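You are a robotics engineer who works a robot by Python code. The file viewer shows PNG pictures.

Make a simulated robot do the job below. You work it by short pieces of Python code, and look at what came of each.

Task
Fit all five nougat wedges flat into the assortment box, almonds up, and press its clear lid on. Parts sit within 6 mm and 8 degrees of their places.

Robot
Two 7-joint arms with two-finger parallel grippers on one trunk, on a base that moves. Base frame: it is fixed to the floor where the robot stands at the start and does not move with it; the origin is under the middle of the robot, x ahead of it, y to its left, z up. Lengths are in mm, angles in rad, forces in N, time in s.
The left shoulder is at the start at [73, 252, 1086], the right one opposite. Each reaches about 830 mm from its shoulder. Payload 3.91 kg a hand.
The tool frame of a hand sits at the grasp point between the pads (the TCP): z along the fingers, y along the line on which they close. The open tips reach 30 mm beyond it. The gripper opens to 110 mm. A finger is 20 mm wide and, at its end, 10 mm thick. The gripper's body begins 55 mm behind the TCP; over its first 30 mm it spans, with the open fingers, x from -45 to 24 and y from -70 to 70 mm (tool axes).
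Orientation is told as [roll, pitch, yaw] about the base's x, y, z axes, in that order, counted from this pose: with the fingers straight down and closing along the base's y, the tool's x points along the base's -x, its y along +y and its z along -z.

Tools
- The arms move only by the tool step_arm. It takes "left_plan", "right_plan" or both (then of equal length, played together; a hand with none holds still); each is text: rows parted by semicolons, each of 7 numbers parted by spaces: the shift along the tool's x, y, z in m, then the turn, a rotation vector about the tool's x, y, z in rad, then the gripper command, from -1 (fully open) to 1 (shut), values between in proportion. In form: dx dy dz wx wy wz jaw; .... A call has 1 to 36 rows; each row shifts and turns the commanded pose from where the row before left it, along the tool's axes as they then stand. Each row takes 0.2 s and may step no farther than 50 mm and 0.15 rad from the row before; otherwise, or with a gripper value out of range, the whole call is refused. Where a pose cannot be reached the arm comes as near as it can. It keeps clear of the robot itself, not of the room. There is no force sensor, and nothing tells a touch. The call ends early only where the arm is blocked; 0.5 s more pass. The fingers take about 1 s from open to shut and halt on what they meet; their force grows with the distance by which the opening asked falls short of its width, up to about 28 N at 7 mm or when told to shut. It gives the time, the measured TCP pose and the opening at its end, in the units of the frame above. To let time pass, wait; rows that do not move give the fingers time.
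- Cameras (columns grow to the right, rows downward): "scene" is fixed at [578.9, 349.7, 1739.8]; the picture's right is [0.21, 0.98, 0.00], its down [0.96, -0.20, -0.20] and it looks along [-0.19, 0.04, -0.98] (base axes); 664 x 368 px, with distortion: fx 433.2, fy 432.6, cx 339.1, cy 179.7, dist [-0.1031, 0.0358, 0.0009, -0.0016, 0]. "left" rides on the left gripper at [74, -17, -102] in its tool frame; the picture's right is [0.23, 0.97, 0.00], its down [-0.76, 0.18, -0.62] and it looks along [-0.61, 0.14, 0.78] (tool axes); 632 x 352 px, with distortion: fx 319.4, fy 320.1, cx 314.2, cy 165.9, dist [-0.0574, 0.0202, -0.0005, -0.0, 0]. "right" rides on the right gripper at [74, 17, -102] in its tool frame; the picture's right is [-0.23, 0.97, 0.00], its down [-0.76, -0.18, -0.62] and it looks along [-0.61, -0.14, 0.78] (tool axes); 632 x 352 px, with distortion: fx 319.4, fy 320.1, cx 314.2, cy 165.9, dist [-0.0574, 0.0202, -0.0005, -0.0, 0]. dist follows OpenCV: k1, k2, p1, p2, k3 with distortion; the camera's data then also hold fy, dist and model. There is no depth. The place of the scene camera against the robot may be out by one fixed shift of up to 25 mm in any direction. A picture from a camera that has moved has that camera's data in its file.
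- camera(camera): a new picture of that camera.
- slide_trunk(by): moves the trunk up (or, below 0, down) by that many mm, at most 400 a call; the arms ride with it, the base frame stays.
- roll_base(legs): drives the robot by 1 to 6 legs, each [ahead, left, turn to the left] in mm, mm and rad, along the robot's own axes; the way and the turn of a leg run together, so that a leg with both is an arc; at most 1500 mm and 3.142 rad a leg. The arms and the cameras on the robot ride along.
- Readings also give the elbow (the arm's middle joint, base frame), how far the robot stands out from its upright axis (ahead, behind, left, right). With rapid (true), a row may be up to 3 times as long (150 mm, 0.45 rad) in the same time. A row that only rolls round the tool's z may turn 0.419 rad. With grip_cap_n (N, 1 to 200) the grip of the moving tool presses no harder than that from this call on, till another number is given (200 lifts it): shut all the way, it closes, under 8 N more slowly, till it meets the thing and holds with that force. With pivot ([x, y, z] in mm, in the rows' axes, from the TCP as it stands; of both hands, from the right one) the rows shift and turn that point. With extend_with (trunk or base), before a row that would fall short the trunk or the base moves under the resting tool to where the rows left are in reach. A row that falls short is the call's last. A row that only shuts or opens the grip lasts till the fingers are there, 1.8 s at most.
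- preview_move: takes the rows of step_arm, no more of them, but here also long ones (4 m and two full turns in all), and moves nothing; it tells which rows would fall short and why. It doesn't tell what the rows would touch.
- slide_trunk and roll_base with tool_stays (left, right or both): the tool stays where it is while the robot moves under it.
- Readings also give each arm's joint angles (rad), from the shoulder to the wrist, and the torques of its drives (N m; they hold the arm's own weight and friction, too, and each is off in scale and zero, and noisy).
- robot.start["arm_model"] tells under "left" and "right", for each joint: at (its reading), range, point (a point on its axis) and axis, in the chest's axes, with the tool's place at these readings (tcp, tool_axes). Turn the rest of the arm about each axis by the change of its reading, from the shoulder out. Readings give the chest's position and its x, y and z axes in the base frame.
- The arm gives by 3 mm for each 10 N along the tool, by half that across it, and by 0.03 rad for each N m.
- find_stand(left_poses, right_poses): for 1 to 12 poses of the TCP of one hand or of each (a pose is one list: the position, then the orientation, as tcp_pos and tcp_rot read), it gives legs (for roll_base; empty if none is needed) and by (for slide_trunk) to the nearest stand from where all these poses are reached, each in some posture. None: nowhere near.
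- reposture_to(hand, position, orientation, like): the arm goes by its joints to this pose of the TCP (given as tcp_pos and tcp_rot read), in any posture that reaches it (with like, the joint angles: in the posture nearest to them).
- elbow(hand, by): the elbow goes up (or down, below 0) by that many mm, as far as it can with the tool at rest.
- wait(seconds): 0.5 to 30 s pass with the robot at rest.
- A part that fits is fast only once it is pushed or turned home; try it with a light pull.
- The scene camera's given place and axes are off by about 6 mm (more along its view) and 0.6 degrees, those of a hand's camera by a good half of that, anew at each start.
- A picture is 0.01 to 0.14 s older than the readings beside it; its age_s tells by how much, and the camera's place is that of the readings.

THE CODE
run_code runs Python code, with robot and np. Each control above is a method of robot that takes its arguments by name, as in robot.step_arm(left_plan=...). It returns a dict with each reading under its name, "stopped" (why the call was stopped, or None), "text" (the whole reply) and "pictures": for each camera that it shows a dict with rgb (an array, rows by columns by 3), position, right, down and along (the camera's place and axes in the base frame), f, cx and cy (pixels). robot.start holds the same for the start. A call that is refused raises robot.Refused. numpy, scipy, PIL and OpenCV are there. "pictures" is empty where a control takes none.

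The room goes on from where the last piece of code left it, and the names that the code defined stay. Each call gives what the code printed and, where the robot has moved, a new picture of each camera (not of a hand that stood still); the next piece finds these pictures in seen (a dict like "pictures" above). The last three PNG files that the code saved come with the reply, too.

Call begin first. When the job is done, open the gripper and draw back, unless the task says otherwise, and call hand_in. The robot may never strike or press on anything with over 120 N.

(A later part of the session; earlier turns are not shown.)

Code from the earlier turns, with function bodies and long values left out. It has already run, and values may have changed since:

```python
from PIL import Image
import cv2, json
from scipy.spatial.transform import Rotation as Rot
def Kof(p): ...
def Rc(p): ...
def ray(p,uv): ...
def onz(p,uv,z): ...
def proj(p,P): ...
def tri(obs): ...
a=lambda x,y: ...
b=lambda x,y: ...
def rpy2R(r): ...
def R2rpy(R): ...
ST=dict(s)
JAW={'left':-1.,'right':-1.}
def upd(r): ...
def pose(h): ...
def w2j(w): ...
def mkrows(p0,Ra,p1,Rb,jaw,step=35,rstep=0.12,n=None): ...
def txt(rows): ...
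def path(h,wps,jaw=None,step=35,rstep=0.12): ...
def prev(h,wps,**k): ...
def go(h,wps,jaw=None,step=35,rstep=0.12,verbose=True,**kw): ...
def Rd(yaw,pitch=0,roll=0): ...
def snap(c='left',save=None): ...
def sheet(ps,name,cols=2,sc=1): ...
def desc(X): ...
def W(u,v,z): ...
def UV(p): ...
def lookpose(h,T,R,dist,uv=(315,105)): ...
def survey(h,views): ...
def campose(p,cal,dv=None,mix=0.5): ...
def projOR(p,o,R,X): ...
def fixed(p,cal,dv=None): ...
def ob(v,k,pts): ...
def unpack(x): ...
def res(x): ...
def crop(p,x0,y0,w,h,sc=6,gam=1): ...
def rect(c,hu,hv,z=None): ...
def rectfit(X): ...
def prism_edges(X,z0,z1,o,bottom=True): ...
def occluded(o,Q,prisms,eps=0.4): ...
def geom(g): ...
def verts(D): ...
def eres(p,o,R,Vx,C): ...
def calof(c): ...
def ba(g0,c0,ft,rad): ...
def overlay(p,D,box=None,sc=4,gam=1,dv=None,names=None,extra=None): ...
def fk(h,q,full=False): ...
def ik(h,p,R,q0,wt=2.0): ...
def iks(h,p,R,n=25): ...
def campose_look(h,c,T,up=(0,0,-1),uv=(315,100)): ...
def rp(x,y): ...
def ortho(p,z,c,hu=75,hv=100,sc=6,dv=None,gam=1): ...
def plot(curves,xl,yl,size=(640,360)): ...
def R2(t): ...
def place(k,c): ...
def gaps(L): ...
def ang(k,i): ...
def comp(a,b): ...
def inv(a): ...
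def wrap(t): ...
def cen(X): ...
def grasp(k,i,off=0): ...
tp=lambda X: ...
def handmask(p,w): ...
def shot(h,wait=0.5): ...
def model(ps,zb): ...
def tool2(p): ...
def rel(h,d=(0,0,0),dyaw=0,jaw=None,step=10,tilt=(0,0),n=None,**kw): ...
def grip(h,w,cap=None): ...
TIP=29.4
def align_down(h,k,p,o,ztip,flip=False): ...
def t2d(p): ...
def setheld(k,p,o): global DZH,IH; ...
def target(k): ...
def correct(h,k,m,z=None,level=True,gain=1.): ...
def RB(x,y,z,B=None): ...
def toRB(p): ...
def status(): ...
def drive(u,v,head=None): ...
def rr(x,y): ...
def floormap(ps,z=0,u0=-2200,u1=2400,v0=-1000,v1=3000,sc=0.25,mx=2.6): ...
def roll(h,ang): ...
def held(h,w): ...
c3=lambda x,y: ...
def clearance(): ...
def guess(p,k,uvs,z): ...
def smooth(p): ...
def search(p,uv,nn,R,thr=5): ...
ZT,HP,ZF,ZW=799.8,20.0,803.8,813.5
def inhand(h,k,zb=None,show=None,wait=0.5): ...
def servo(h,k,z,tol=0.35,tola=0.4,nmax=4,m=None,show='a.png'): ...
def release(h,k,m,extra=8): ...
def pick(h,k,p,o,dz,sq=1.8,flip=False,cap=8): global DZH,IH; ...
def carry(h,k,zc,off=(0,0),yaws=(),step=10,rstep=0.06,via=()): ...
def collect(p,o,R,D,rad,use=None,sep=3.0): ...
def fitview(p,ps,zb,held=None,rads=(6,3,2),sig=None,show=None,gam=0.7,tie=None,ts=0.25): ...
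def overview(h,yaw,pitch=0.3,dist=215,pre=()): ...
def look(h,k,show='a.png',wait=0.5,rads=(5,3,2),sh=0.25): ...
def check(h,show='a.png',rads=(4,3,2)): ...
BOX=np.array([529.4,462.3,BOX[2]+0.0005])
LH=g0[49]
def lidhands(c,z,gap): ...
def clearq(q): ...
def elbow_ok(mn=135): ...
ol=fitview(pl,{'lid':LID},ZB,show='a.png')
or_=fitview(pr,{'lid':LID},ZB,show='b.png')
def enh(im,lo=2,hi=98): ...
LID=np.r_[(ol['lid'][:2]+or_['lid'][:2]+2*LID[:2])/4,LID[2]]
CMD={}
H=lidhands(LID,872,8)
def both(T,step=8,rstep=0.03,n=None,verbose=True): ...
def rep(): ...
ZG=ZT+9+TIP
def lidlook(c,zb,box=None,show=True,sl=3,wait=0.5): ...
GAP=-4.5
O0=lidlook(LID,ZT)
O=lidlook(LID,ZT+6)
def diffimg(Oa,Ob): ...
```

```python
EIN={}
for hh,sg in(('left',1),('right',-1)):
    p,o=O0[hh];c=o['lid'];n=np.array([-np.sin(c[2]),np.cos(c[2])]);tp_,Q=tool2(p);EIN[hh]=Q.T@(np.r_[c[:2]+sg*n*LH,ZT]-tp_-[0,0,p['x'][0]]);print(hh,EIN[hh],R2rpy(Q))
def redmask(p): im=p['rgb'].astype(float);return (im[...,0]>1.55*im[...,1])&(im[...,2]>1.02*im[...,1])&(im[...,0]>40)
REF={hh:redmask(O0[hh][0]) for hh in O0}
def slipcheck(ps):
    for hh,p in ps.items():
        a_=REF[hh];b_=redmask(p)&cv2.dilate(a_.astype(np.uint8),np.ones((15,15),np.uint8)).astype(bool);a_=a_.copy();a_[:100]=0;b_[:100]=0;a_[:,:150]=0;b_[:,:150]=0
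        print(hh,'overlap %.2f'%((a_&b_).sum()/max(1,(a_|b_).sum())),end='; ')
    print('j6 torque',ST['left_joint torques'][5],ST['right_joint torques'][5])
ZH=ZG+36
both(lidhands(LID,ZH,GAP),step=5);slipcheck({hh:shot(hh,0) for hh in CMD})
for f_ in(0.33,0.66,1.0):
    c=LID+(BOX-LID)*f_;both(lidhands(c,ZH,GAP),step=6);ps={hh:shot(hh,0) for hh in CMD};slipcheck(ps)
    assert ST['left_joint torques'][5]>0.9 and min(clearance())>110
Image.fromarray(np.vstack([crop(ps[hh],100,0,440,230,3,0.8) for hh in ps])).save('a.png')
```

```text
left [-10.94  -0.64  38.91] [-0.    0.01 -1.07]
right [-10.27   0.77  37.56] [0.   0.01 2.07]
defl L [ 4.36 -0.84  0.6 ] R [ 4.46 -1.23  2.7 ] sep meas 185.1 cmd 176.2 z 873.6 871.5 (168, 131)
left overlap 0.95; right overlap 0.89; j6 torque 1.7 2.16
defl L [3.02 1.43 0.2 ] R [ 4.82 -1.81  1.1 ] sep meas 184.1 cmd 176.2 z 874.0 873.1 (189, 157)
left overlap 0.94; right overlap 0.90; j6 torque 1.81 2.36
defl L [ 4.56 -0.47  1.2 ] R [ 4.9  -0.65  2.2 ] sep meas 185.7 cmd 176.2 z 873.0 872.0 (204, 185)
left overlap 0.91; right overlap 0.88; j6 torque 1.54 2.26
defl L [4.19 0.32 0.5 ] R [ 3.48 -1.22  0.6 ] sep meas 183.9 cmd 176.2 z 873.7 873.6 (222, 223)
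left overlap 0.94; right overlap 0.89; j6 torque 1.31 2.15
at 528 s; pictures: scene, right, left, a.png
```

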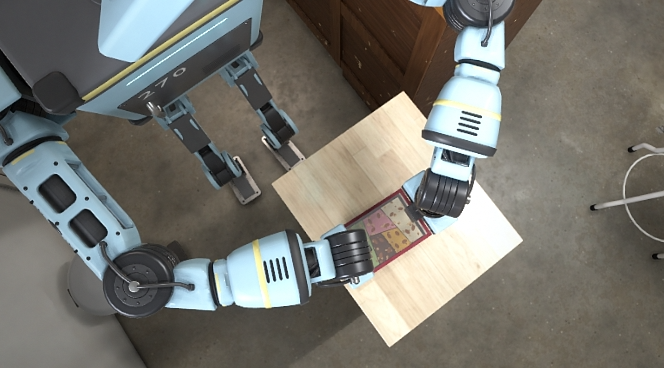

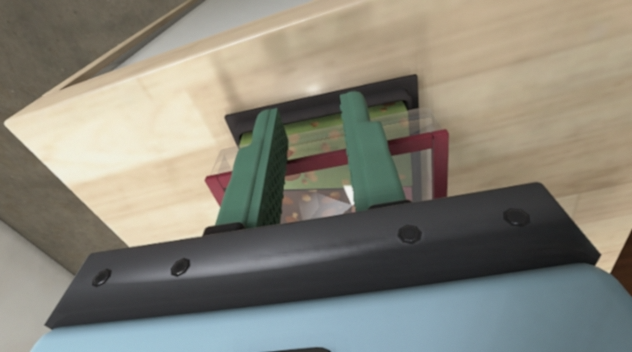

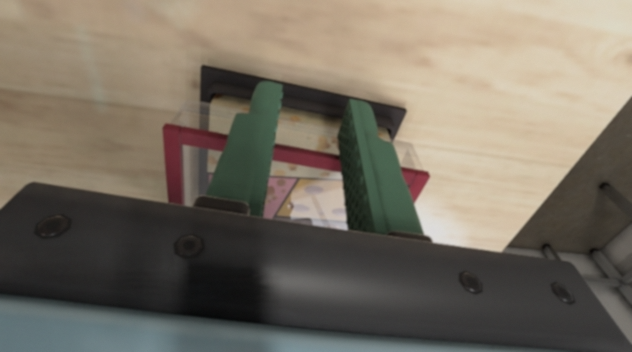

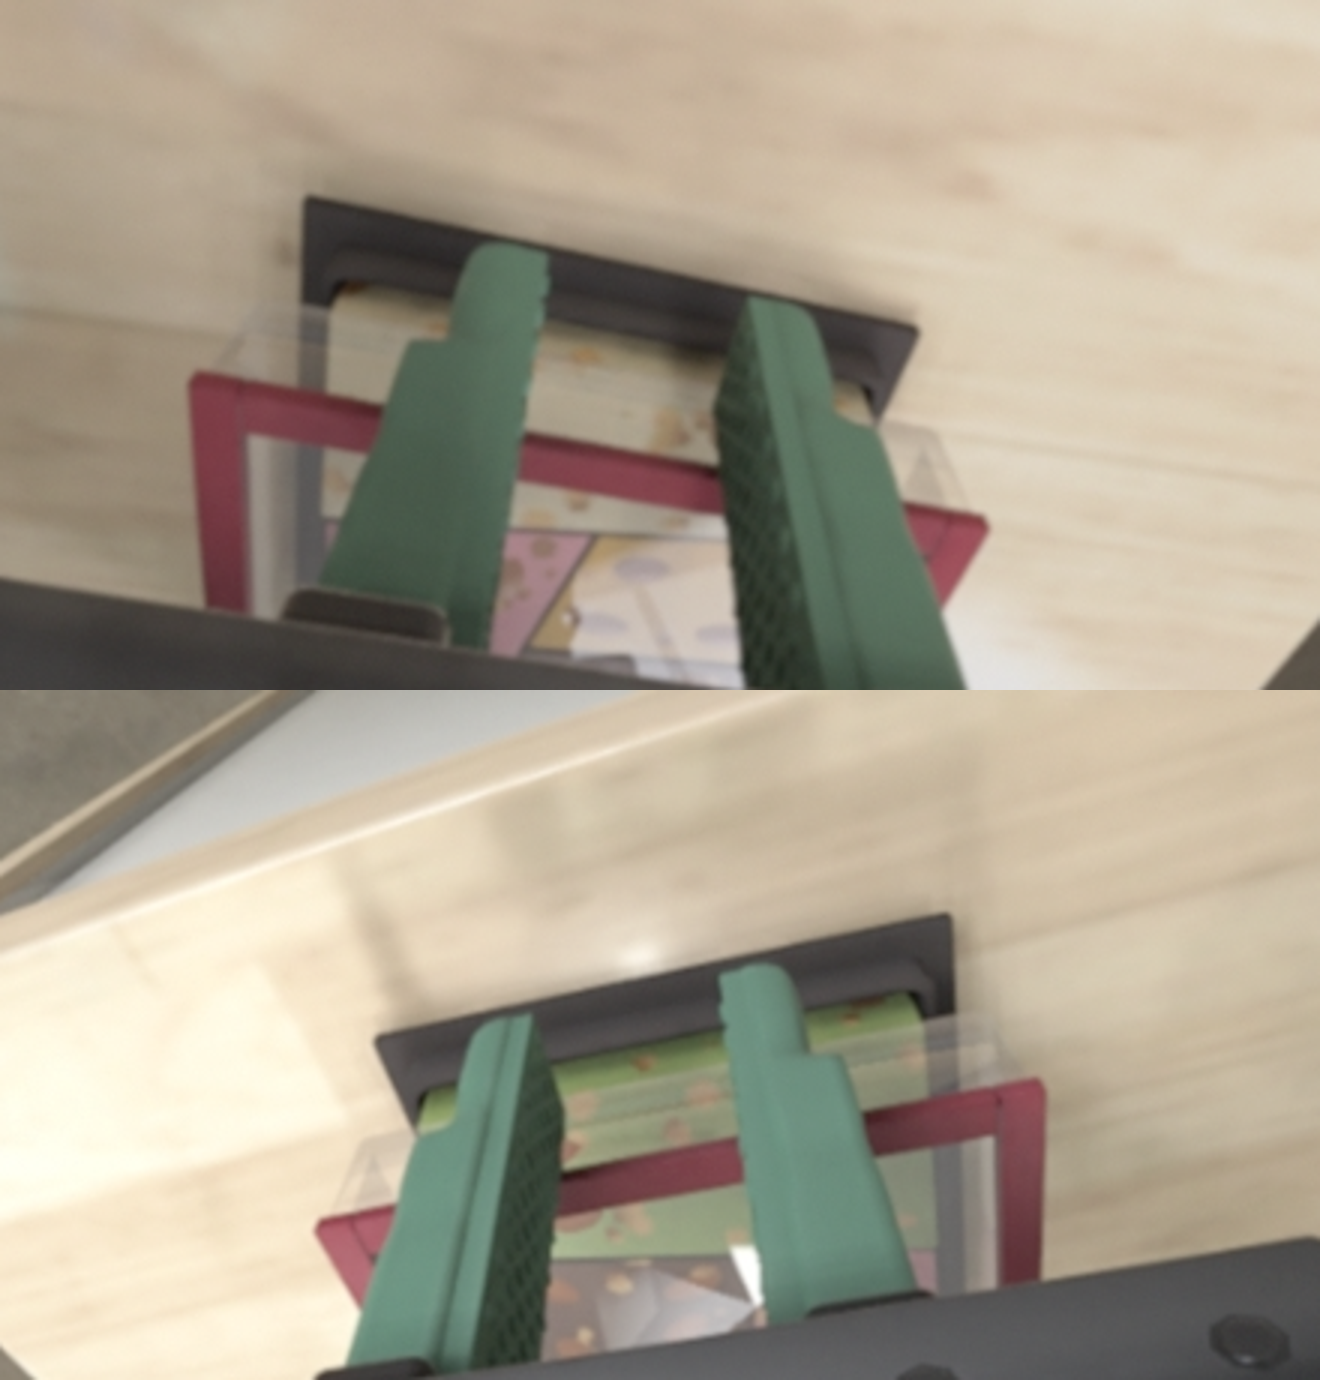

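```python
import io,contextlib
def lidmeas(show=True,wait=0.5):
    E={};ims=[];ps={}
    for hh,sg in(('left',1),('right',-1)):
        p=shot(hh,wait if hh=='left' else 0);ps[hh]=p;tp_,Q=tool2(p);Ew=tp_+Q@EIN[hh];yw=R2rpy(Q)[2]+sg*np.pi/2;n=np.array([-np.sin(yw),np.cos(yw)])
        c=np.r_[Ew[:2]-sg*n*LH,yw]
        o=fitview(p,{'lid':c,'box':BOX},{'lid':Ew[2]},held='lid',sig={'lid':1.0,'box':2},rads=(4,3,2));c=o['lid'];n=np.array([-np.sin(c[2]),np.cos(c[2])])
        e=comp(inv(o['box']),np.r_[c[:2]+sg*n*LH,c[2]]);E[hh]=np.r_[e[0],e[1]-sg*LH,Ew[2]+p['x'][0]+p['x'][3],np.degrees(wrap(e[2])),1000*(Q[:,1]@[0,0,1])*sg]
        ims.append(overlay(p['fit'],p['M'],(100,0,440,230),3,0.8))
    slipcheck(ps)
    for hh in E: print(hh,'end offset u %.2f v %.2f bottom z %.1f yaw %.2f roll mrad %.1f'%tuple(E[hh]))
    if show: Image.fromarray(np.vstack(ims)).save('a.png')
    return E
CC=BOX.copy();ZZ={'left':ZH,'right':ZH}
def lidmove(E,z=None,gain=0.85,step=2.5):
    global CC
    du=(E['left'][0]+E['right'][0])/2;dv=(E['left'][1]+E['right'][1])/2;dy=-(E['left'][0]-E['right'][0])/(2*LH)
    CC=np.r_[CC[:2]-gain*R2(BOX[2])@[du,dv],CC[2]-gain*dy];zm=(E['left'][2]+E['right'][2])/2
    for hh in ZZ: ZZ[hh]+=-0.5*(E[hh][2]-zm)+(0 if z is None else z-zm)
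    H=lidhands(CC,0,GAP)
    for hh in H: H[hh][0][2]=ZZ[hh]
    print('move',round(-du,2),round(-dv,2),np.degrees(-dy).round(2));both(H,step=step)
E=lidmeas(wait=0);lidmove(E,828);E=lidmeas()
```

```text
| lid n=25 rms=0.10 d=[ 0. -0.] -0.0deg | box n=45 rms=0.12 d=[ 0.1 -0.4] -0.1deg cam [ 0.5  0.  -0.1  0. ]
 | lid n=25 rms=0.18 d=[-0.6 -0.2] 0.5deg | box n=51 rms=0.14 d=[-0.   0.8] 0.1deg cam [ 0.3 -0.   0.  -0. ]
left overlap 0.94; right overlap 0.89; j6 torque 1.31 2.15
left end offset u -1.04 v -0.03 bottom z 835.3 yaw 0.16 roll mrad 0.6
right end offset u -0.30 v 0.32 bottom z 835.0 yaw 0.28 roll mrad -3.2
move 0.67 -0.15 -0.26
defl L [ 4.1  -0.89  0.39] R [ 3.47 -0.74  1.35] sep meas 183.8 cmd 176.2 z 866.6 865.8 (218, 222)
 | lid n=25 rms=0.15 d=[-0.1 -0. ] -0.1deg | box n=44 rms=0.08 d=[-0.2 -1.3] 0.0deg cam [ 0.2  0.  -0.   0. ]
 | lid n=25 rms=0.11 d=[-0.5 -0.2] 0.3deg | box n=47 rms=0.45 d=[ 0.  -0.5] 0.0deg cam [ 0.4  0.  -0.1 -0. ]
left overlap 0.93; right overlap 0.90; j6 torque 1.15 2.06
left end offset u 0.07 v 0.18 bottom z 828.1 yaw 0.08 roll mrad 2.2
right end offset u 0.73 v 0.34 bottom z 827.9 yaw 0.19 roll mrad -2.3
at 529 s; pictures: scene, right, left, a.png
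```

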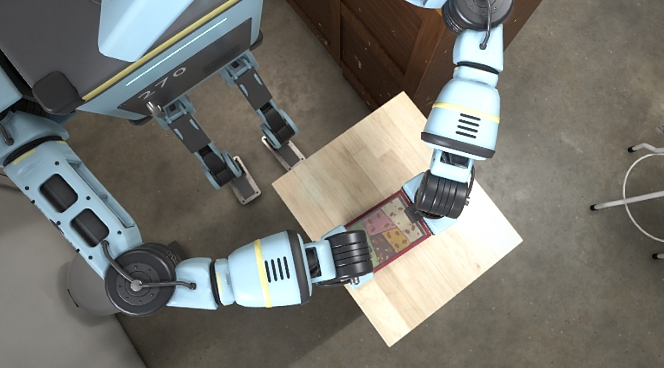

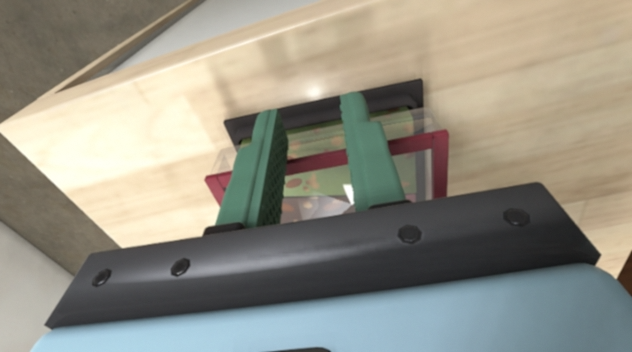

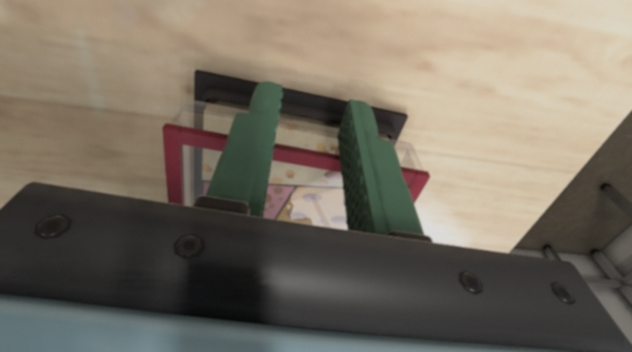

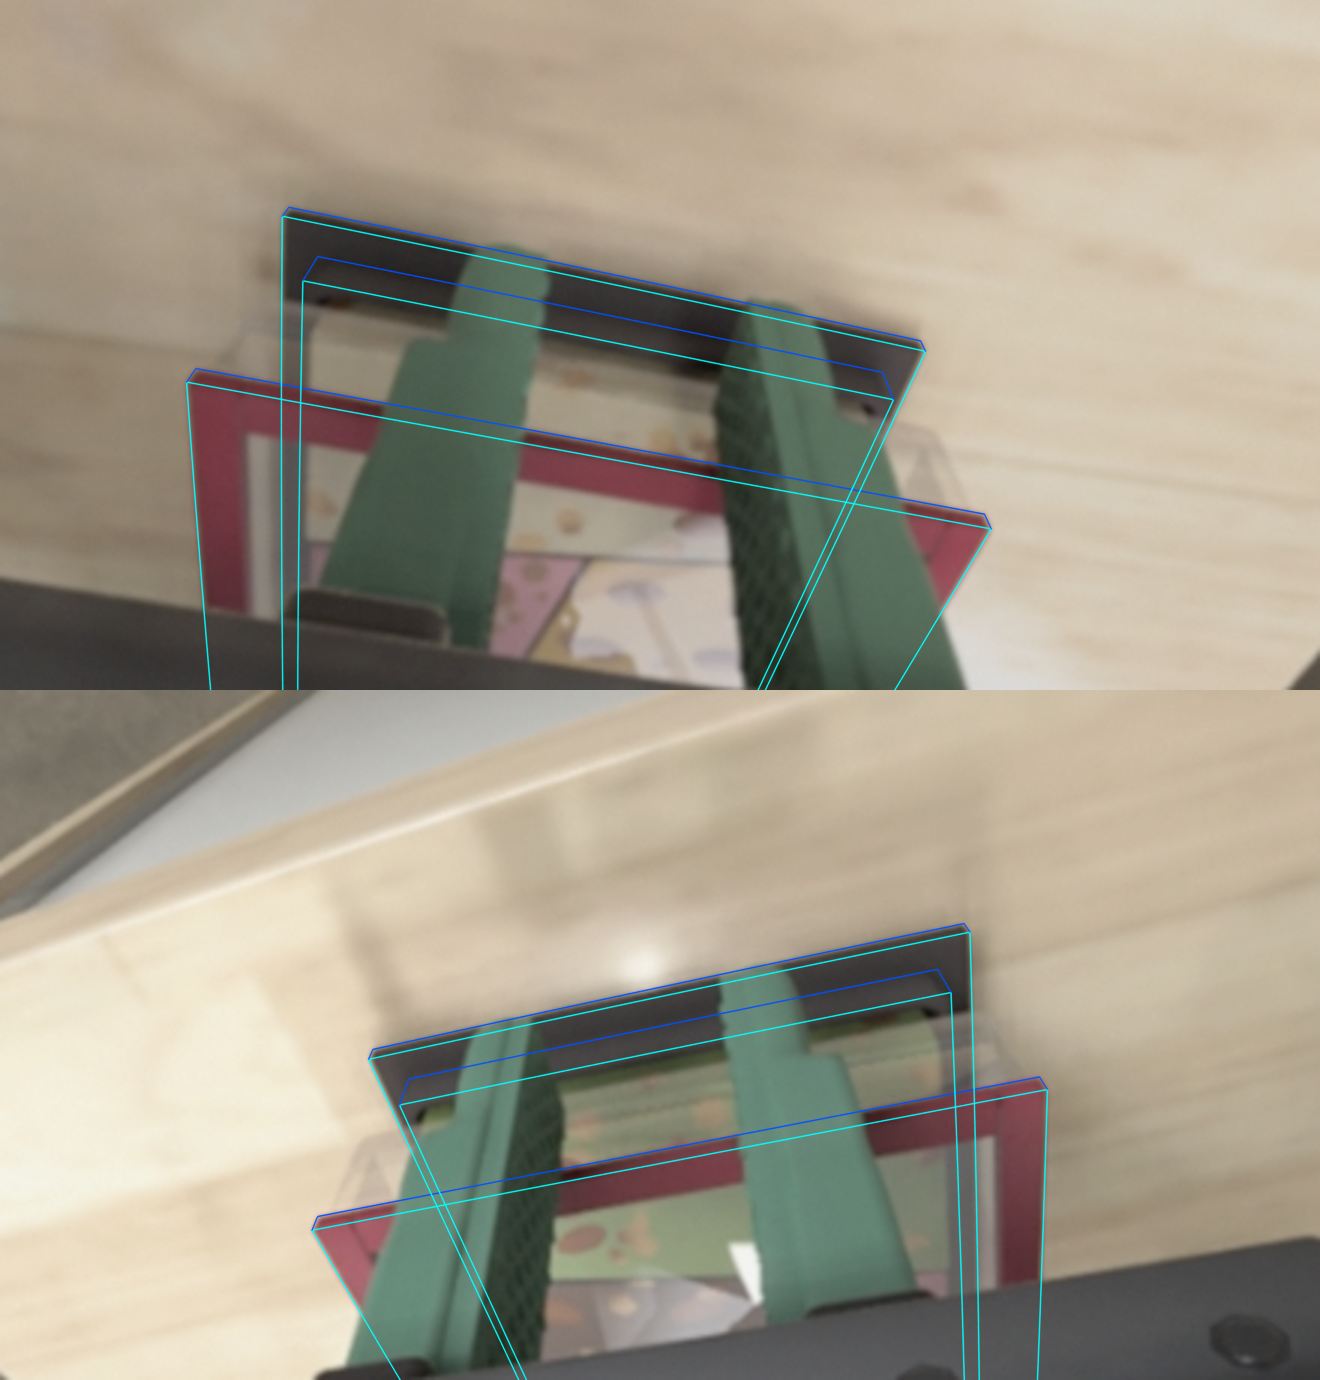

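```python
lidmove(E,817);E=lidmeas()
```

```text
move -0.4 -0.26 -0.23
defl L [ 5.17 -0.55  1.53] R [ 4.51 -1.35  1.03] sep meas 185.9 cmd 176.2 z 854.4 855.2 (214, 220)
 | lid n=25 rms=0.10 d=[-0.1 -0. ] -0.1deg | box n=44 rms=0.34 d=[-0.2  0. ] 0.1deg cam [ 0.8 -0.2  0.1  0.1]
 | lid n=25 rms=0.12 d=[-0.3 -0.2] 0.2deg | box n=38 rms=0.30 d=[ 0.5 -0.5] 0.0deg cam [ 0.1  0.   0.1 -0. ]
left overlap 0.94; right overlap 0.90; j6 torque 1.05 1.72
left end offset u 0.14 v -0.14 bottom z 816.7 yaw -0.36 roll mrad 3.5
right end offset u -0.34 v -0.11 bottom z 817.3 yaw -0.14 roll mrad -0.3
at 531 s; pictures: scene, right, left, a.png
```

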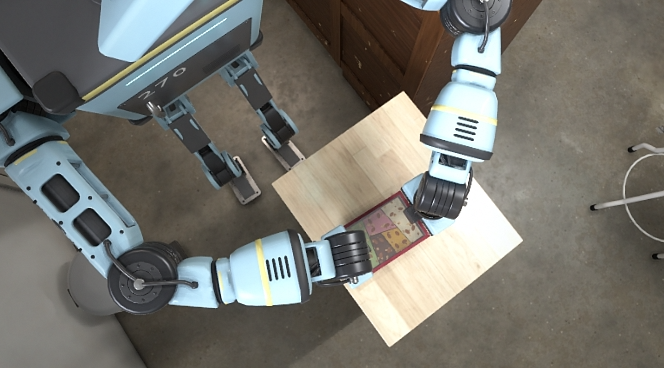

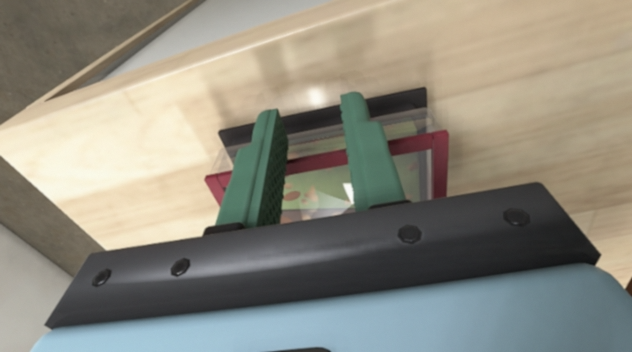

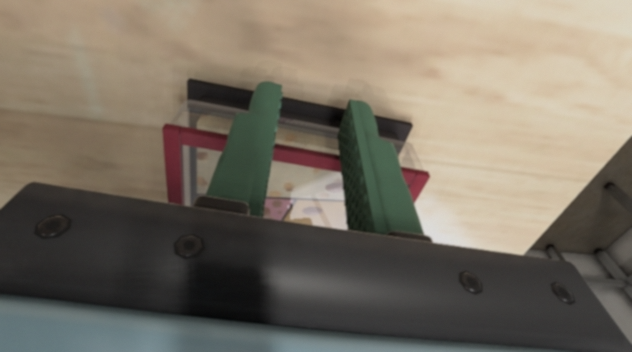

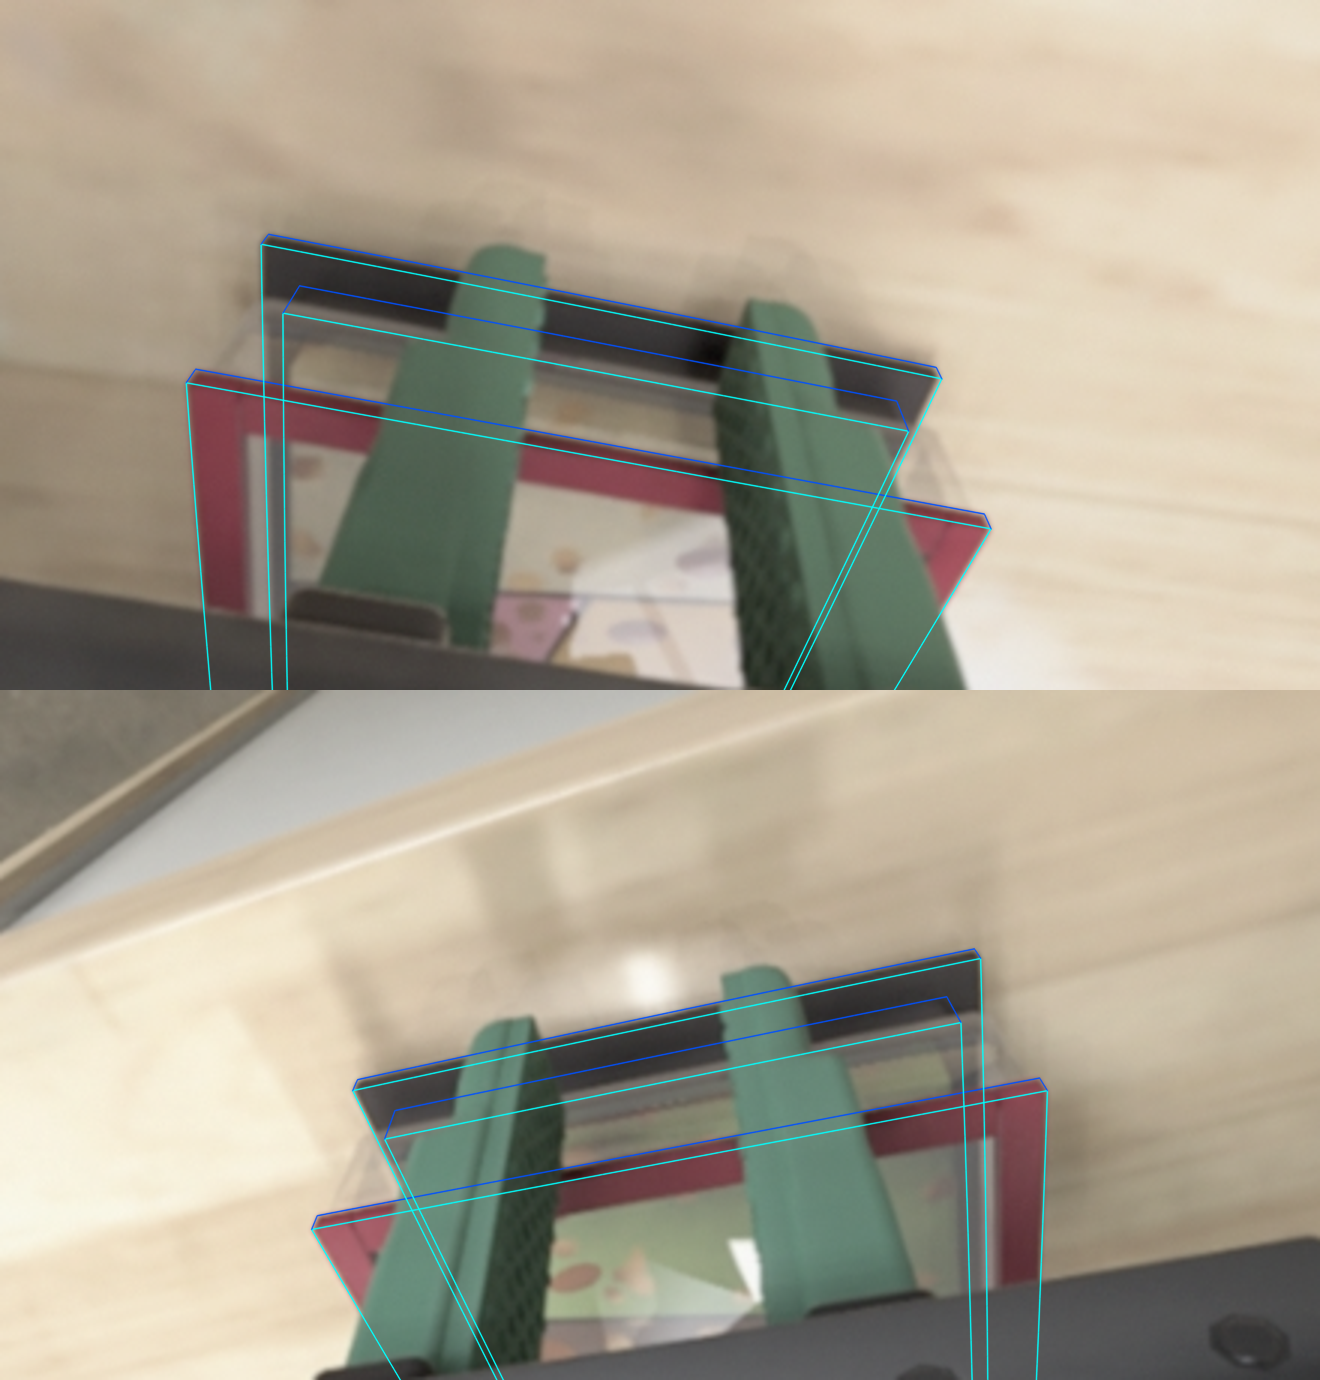

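```python
lidmove(E,810,step=1.5);E=lidmeas()
```

```text
move 0.1 0.12 0.17
defl L [ 6.73 -0.02  1.55] R [ 2.75 -1.19  2.18] sep meas 185.7 cmd 176.2 z 847.5 846.9 (210, 219)
 | lid n=25 rms=0.11 d=[-0.1 -0. ] -0.1deg | box n=39 rms=0.17 d=[-0.1  0. ] 0.1deg cam [ 0.8 -0.1 -0.   0.1]
 | lid n=25 rms=0.12 d=[-0.3 -0.2] 0.2deg | box n=41 rms=0.74 d=[-0.2  0.4] 0.1deg cam [ 0.6  0.   0.1 -0. ]
left overlap 0.93; right overlap 0.89; j6 torque 1.19 2.05
left end offset u 0.69 v -0.24 bottom z 809.2 yaw -0.20 roll mrad 3.7
right end offset u 0.52 v 0.07 bottom z 809.5 yaw -0.02 roll mrad -1.8
at 533 s; pictures: scene, right, left, a.png
```

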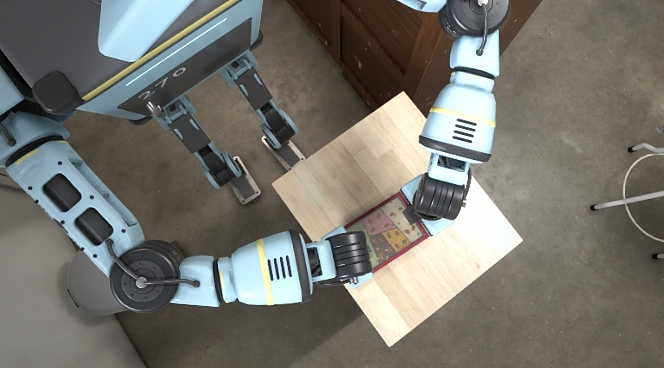

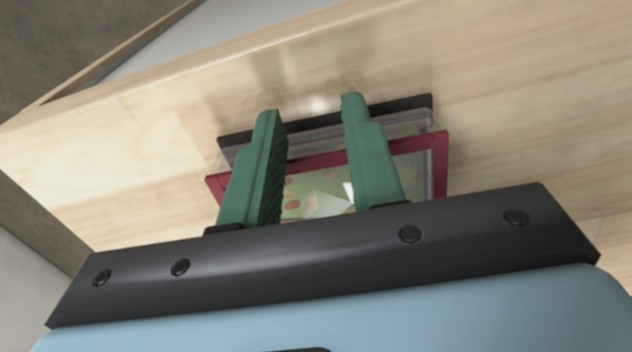

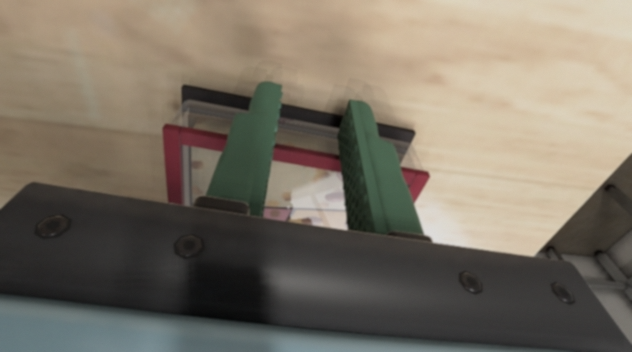

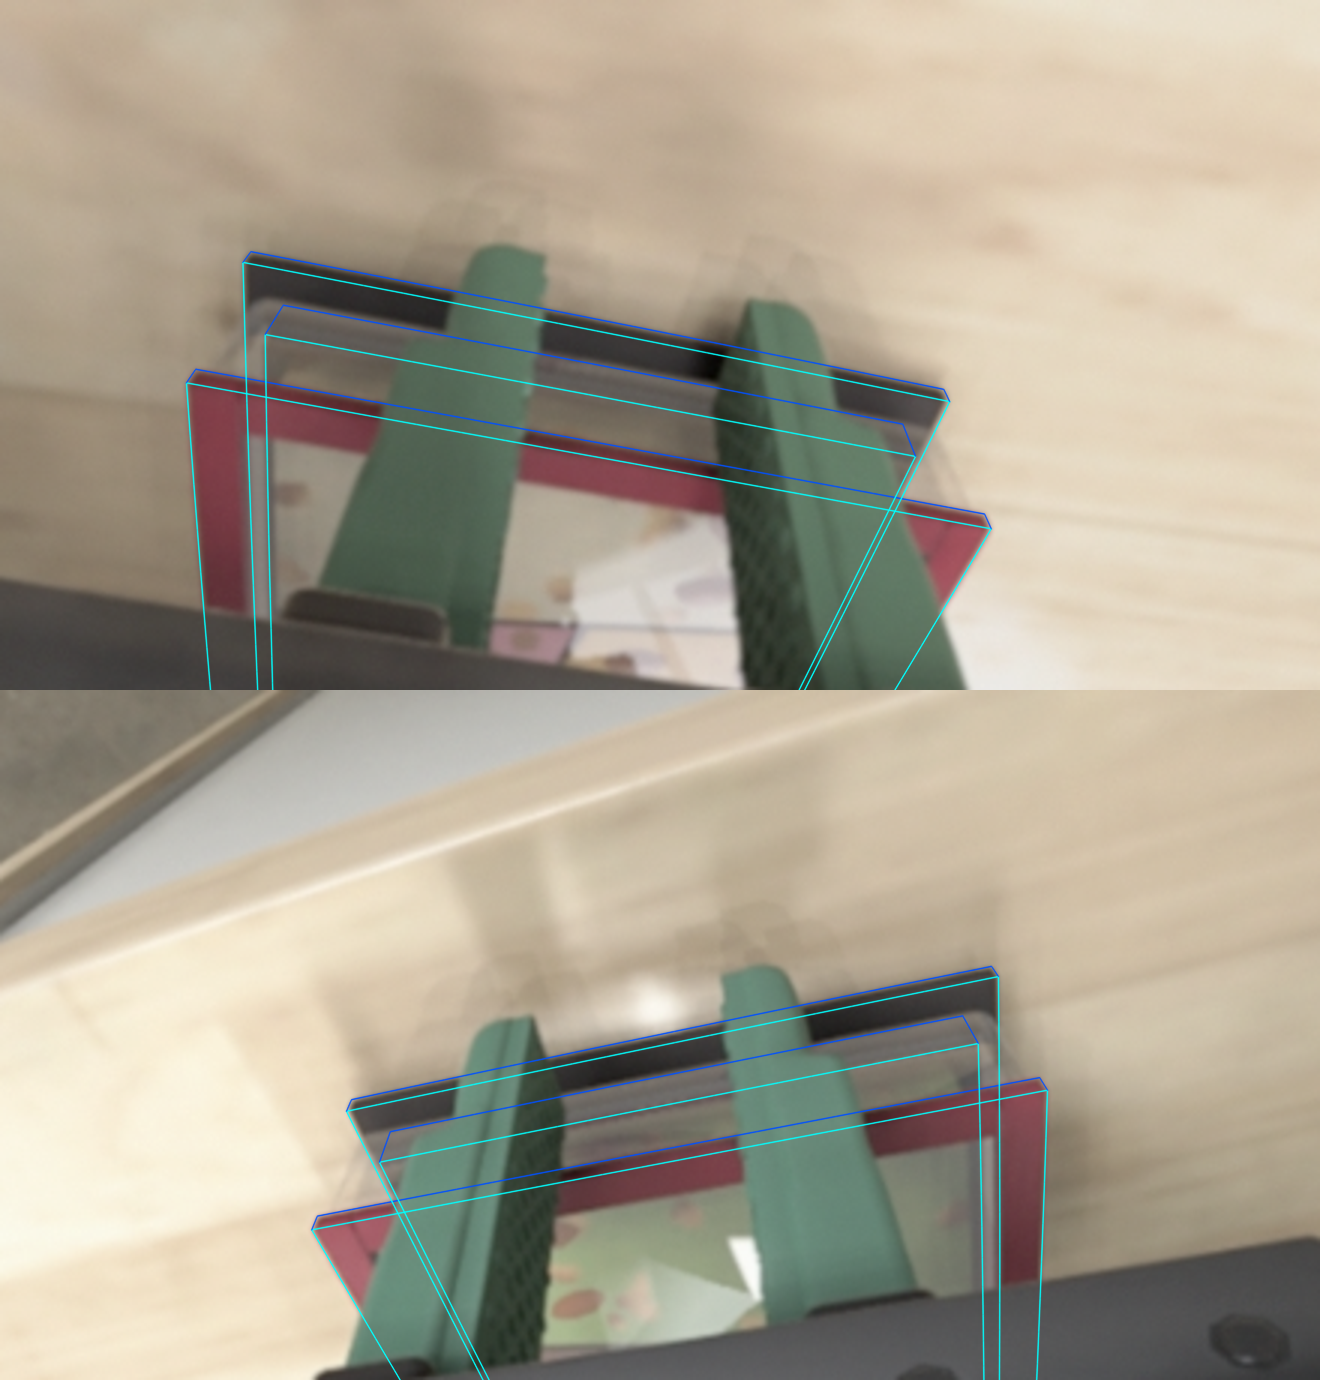

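```python
lidmove(E,806,step=1.0);E=lidmeas()
print(ST['left_joint_torques'] if 'left_joint_torques' in ST else [k for k in ST])
```

```text
move -0.6 0.08 0.06
defl L [ 4.5   0.96 -0.22] R [ 4.04 -2.03  1.45] sep meas 184.8 cmd 176.2 z 846.0 844.2 (210, 219)
 | lid n=25 rms=0.11 d=[ 0.1 -0.1] 0.0deg | box n=39 rms=0.16 d=[-0.2 -0.3] 0.0deg cam [ 0.5 -0.1  0.   0. ]
 | lid n=24 rms=0.15 d=[-0.4 -0.2] 0.2deg | box n=35 rms=0.11 d=[-0.1  0.4] 0.1deg cam [-0.  -0.   0.  -0.1]
left overlap 0.94; right overlap 0.87; j6 torque 1.12 2.03
left end offset u 0.02 v -0.83 bottom z 807.3 yaw 0.12 roll mrad -0.1
right end offset u 0.42 v -0.87 bottom z 806.3 yaw 0.02 roll mrad -1.1
['stopped', 'text', 'time', 'left_tcp_pos', 'left_tcp_rot', 'left_grip_width', 'left_joint angles', 'left_joint torques', 'left_elbow', 'right_tcp_pos', 'right_tcp_rot', 'right_grip_width', 'right_joint angles', 'right_joint torques', 'right_elbow', 'trunk travel left (down, up)', 'robot x, y, heading', 'stands out', 'chest position', 'chest axes', 'pictures', 'arm_model', "left joints allow a turn about the tool's z of", 'taken', 'stopped in leg 2', "right joints allow a turn about the tool's z of", 'stopped (left hand)', 'left hand out of reach, approached as far as the arm can', 'stopped in leg 1']
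at 535 s; pictures: scene, right, a.png
```

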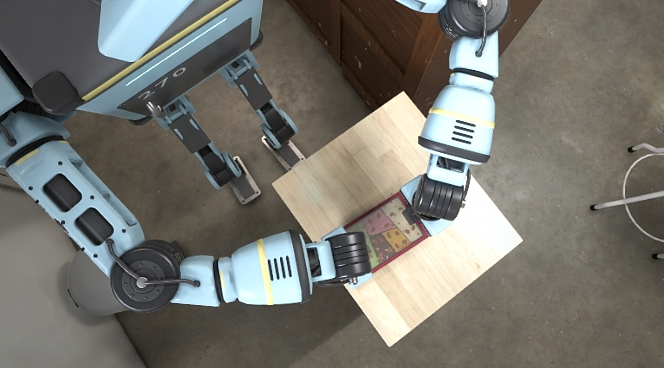

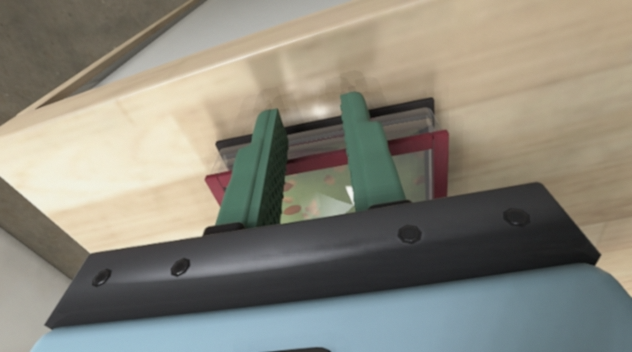

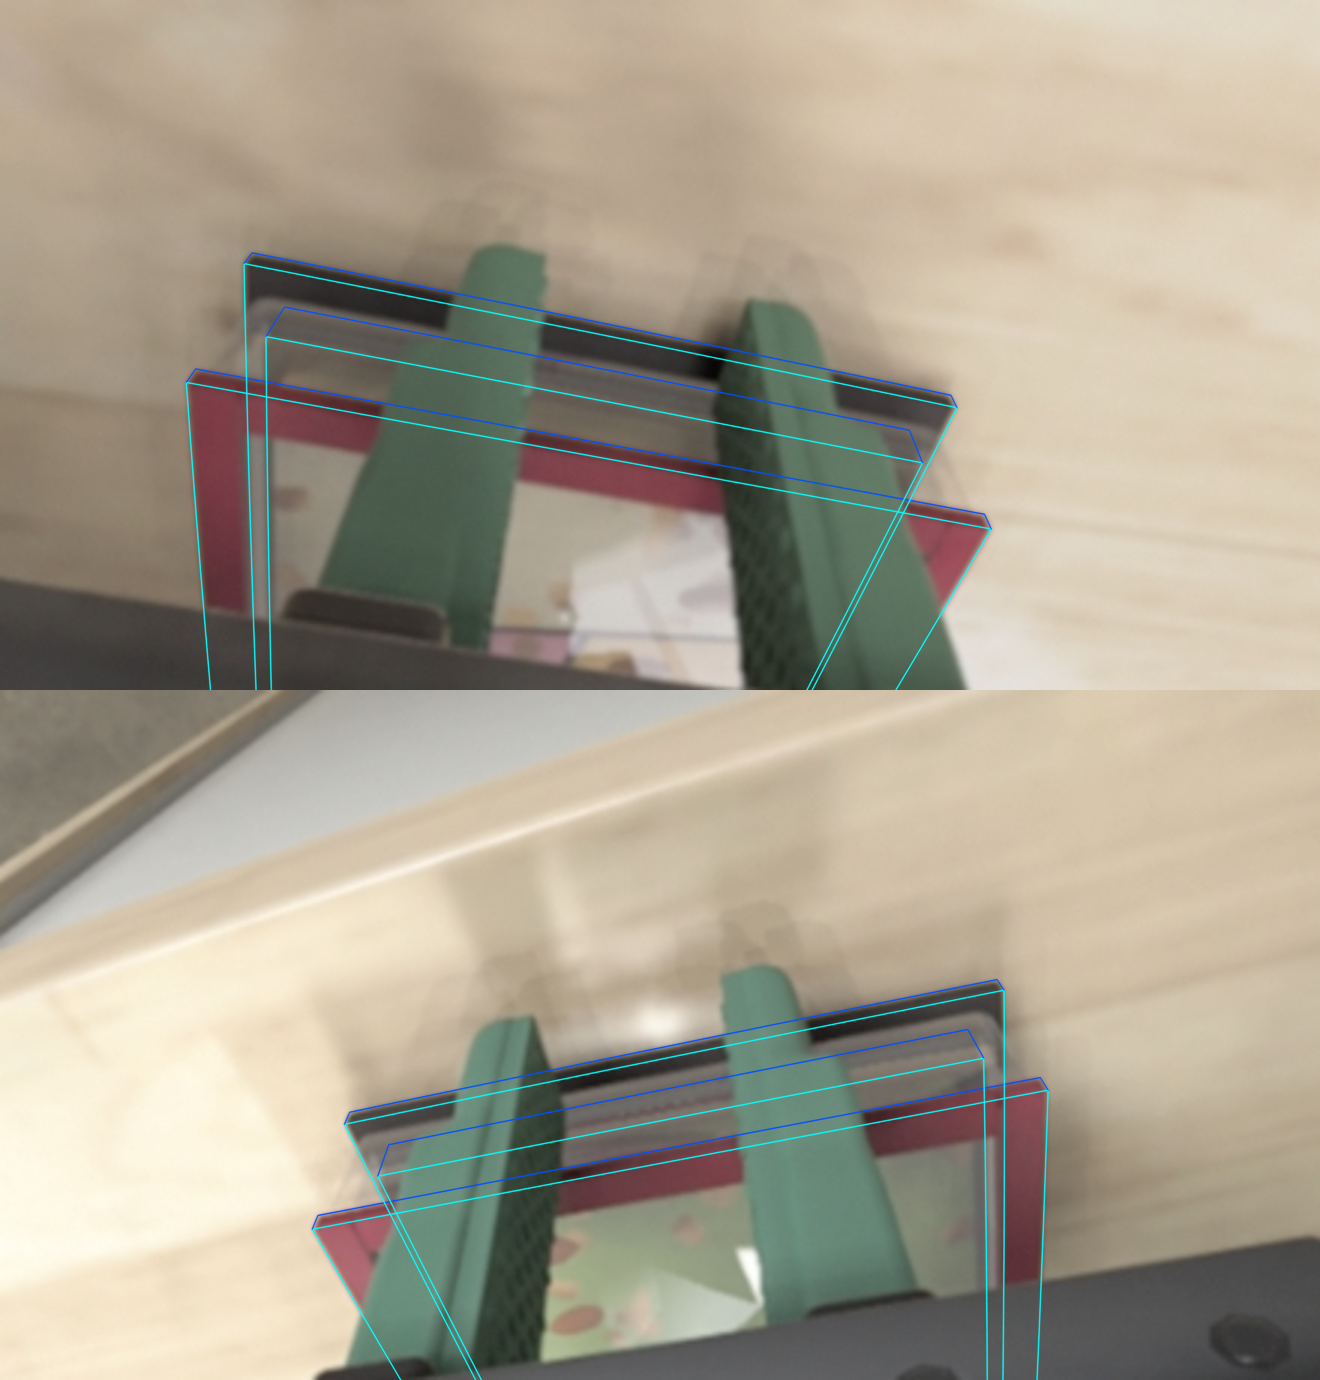

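```python
tq0={h:np.array(ST[h+'_joint torques']) for h in('left','right')}
lidmove(E,804.2,step=1.0);E=lidmeas()
for h in tq0: print(h,np.array(ST[h+'_joint torques'])-tq0[h])
```

```text
move -0.22 0.85 -0.14
defl L [ 4.88  1.15 -0.09] R [ 3.97 -0.24  1.76] sep meas 185.1 cmd 176.2 z 843.0 841.5 (209, 219)
 | lid n=25 rms=0.11 d=[0.1 0. ] 0.1deg | box n=39 rms=0.60 d=[ 0.2 -0. ] 0.1deg cam [ 0.4 -0.1  0.   0. ]
 | lid n=25 rms=0.17 d=[-0.3 -0.2] 0.1deg | box n=36 rms=0.16 d=[-1.2 -0.3] 0.0deg cam [ 0.5  0.  -0.  -0.1]
left overlap 0.93; right overlap 0.88; j6 torque 1.12 1.87
left end offset u 0.08 v 0.46 bottom z 804.5 yaw -0.09 roll mrad -0.0
right end offset u -0.12 v 0.52 bottom z 803.7 yaw -0.10 roll mrad -0.4
left [-0.37  1.01 -0.11  0.38 -0.13  0.    0.01]
right [-0.35  0.11 -0.26 -0.13 -0.04 -0.16 -0.05]
at 536 s; pictures: scene, a.png
```

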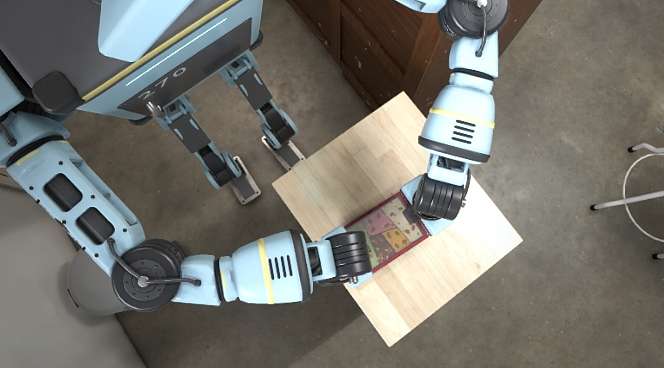

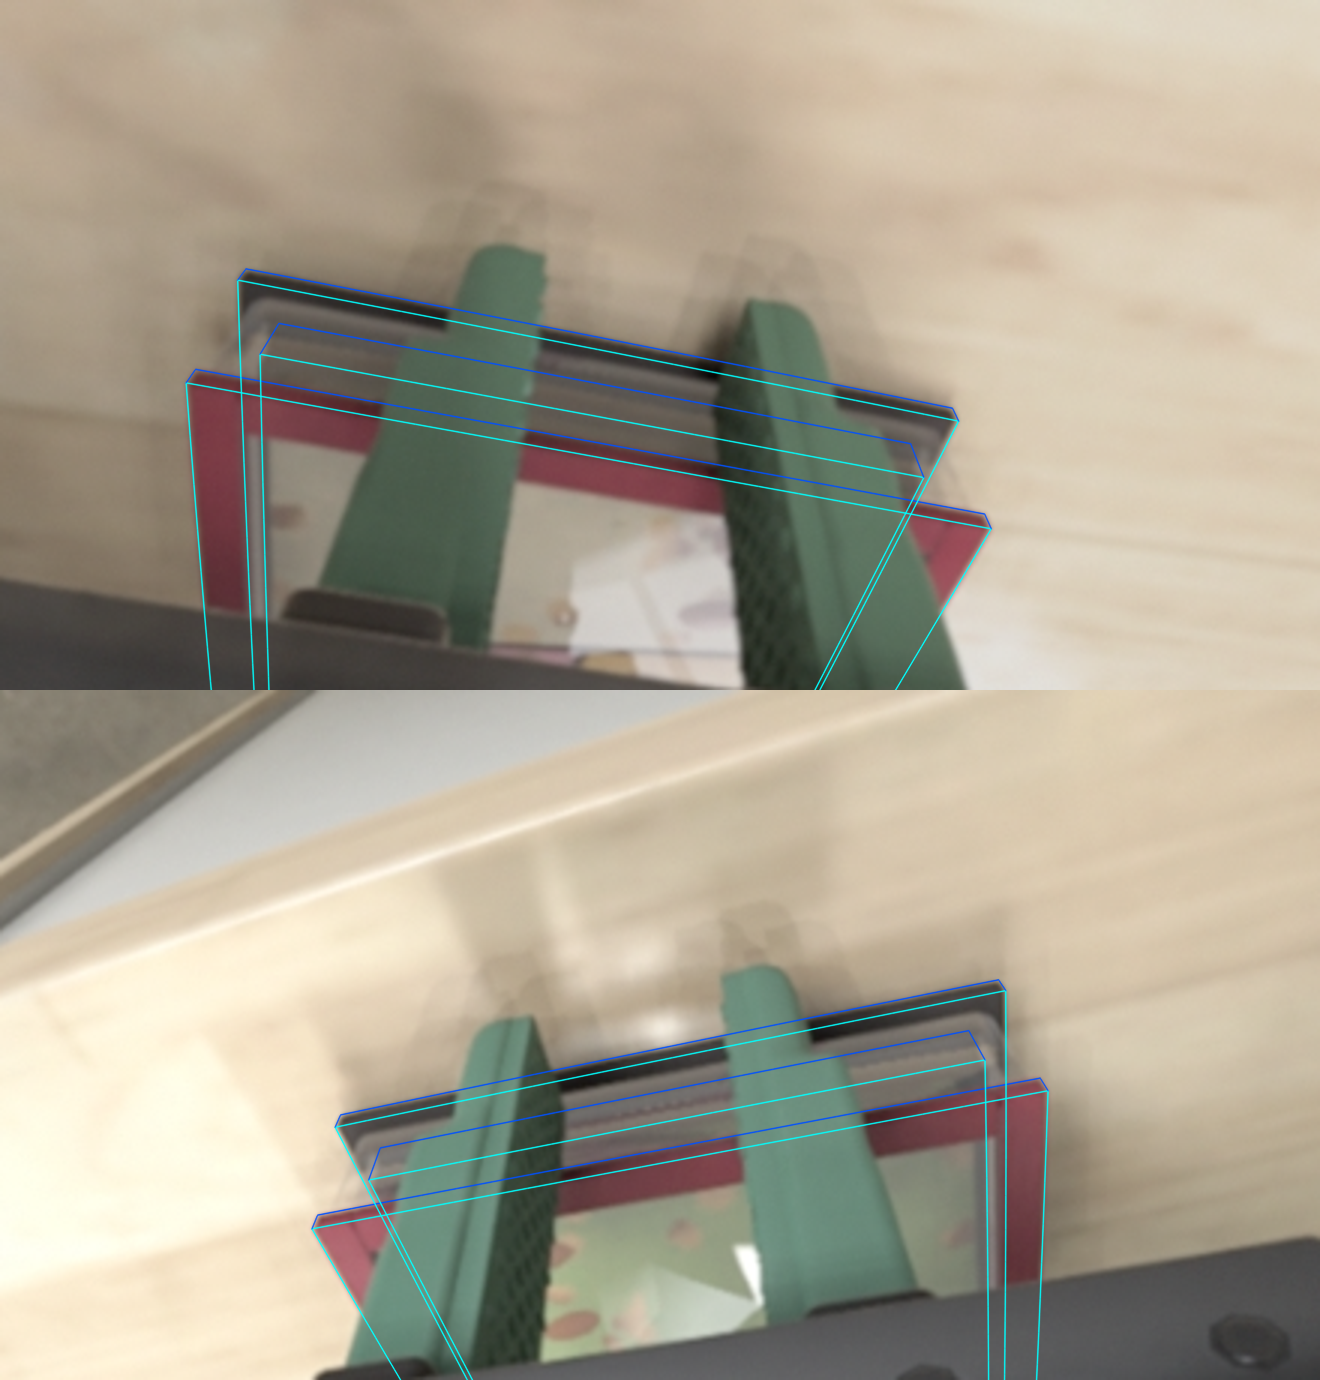

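```python
tq0={h:np.array(ST[h+'_joint torques']) for h in('left','right')}
lidmove(E,802.4,gain=0.6,step=1.0);E=lidmeas()
for h in tq0: print(h,np.array(ST[h+'_joint torques'])-tq0[h])
```

```text
move 0.02 -0.49 0.07
defl L [ 5.65  1.06 -1.59] R [ 3.74 -0.04  0.4 ] sep meas 185.6 cmd 176.2 z 842.6 841.4 (208, 219)
 | lid n=25 rms=0.13 d=[-0.1  0. ] -0.0deg | box n=36 rms=0.44 d=[-0.1  0.2] -0.0deg cam [-0.1  0.   0.   0.1]
 | lid n=25 rms=0.14 d=[-0.2 -0.2] 0.1deg | box n=35 rms=0.15 d=[-1.2 -0.4] -0.0deg cam [ 0.5  0.1 -0.  -0.1]
left overlap 0.94; right overlap 0.87; j6 torque 1.1 1.81
left end offset u 0.26 v 0.41 bottom z 803.6 yaw -0.18 roll mrad 2.9
right end offset u -0.14 v 0.41 bottom z 803.5 yaw -0.17 roll mrad -0.3
left [-0.87  0.36 -0.74 -0.16 -0.13 -0.02  0.02]
right [-0.35  0.78 -0.99  0.32  0.18 -0.06 -0.02]
at 537 s; pictures: scene, a.png
```

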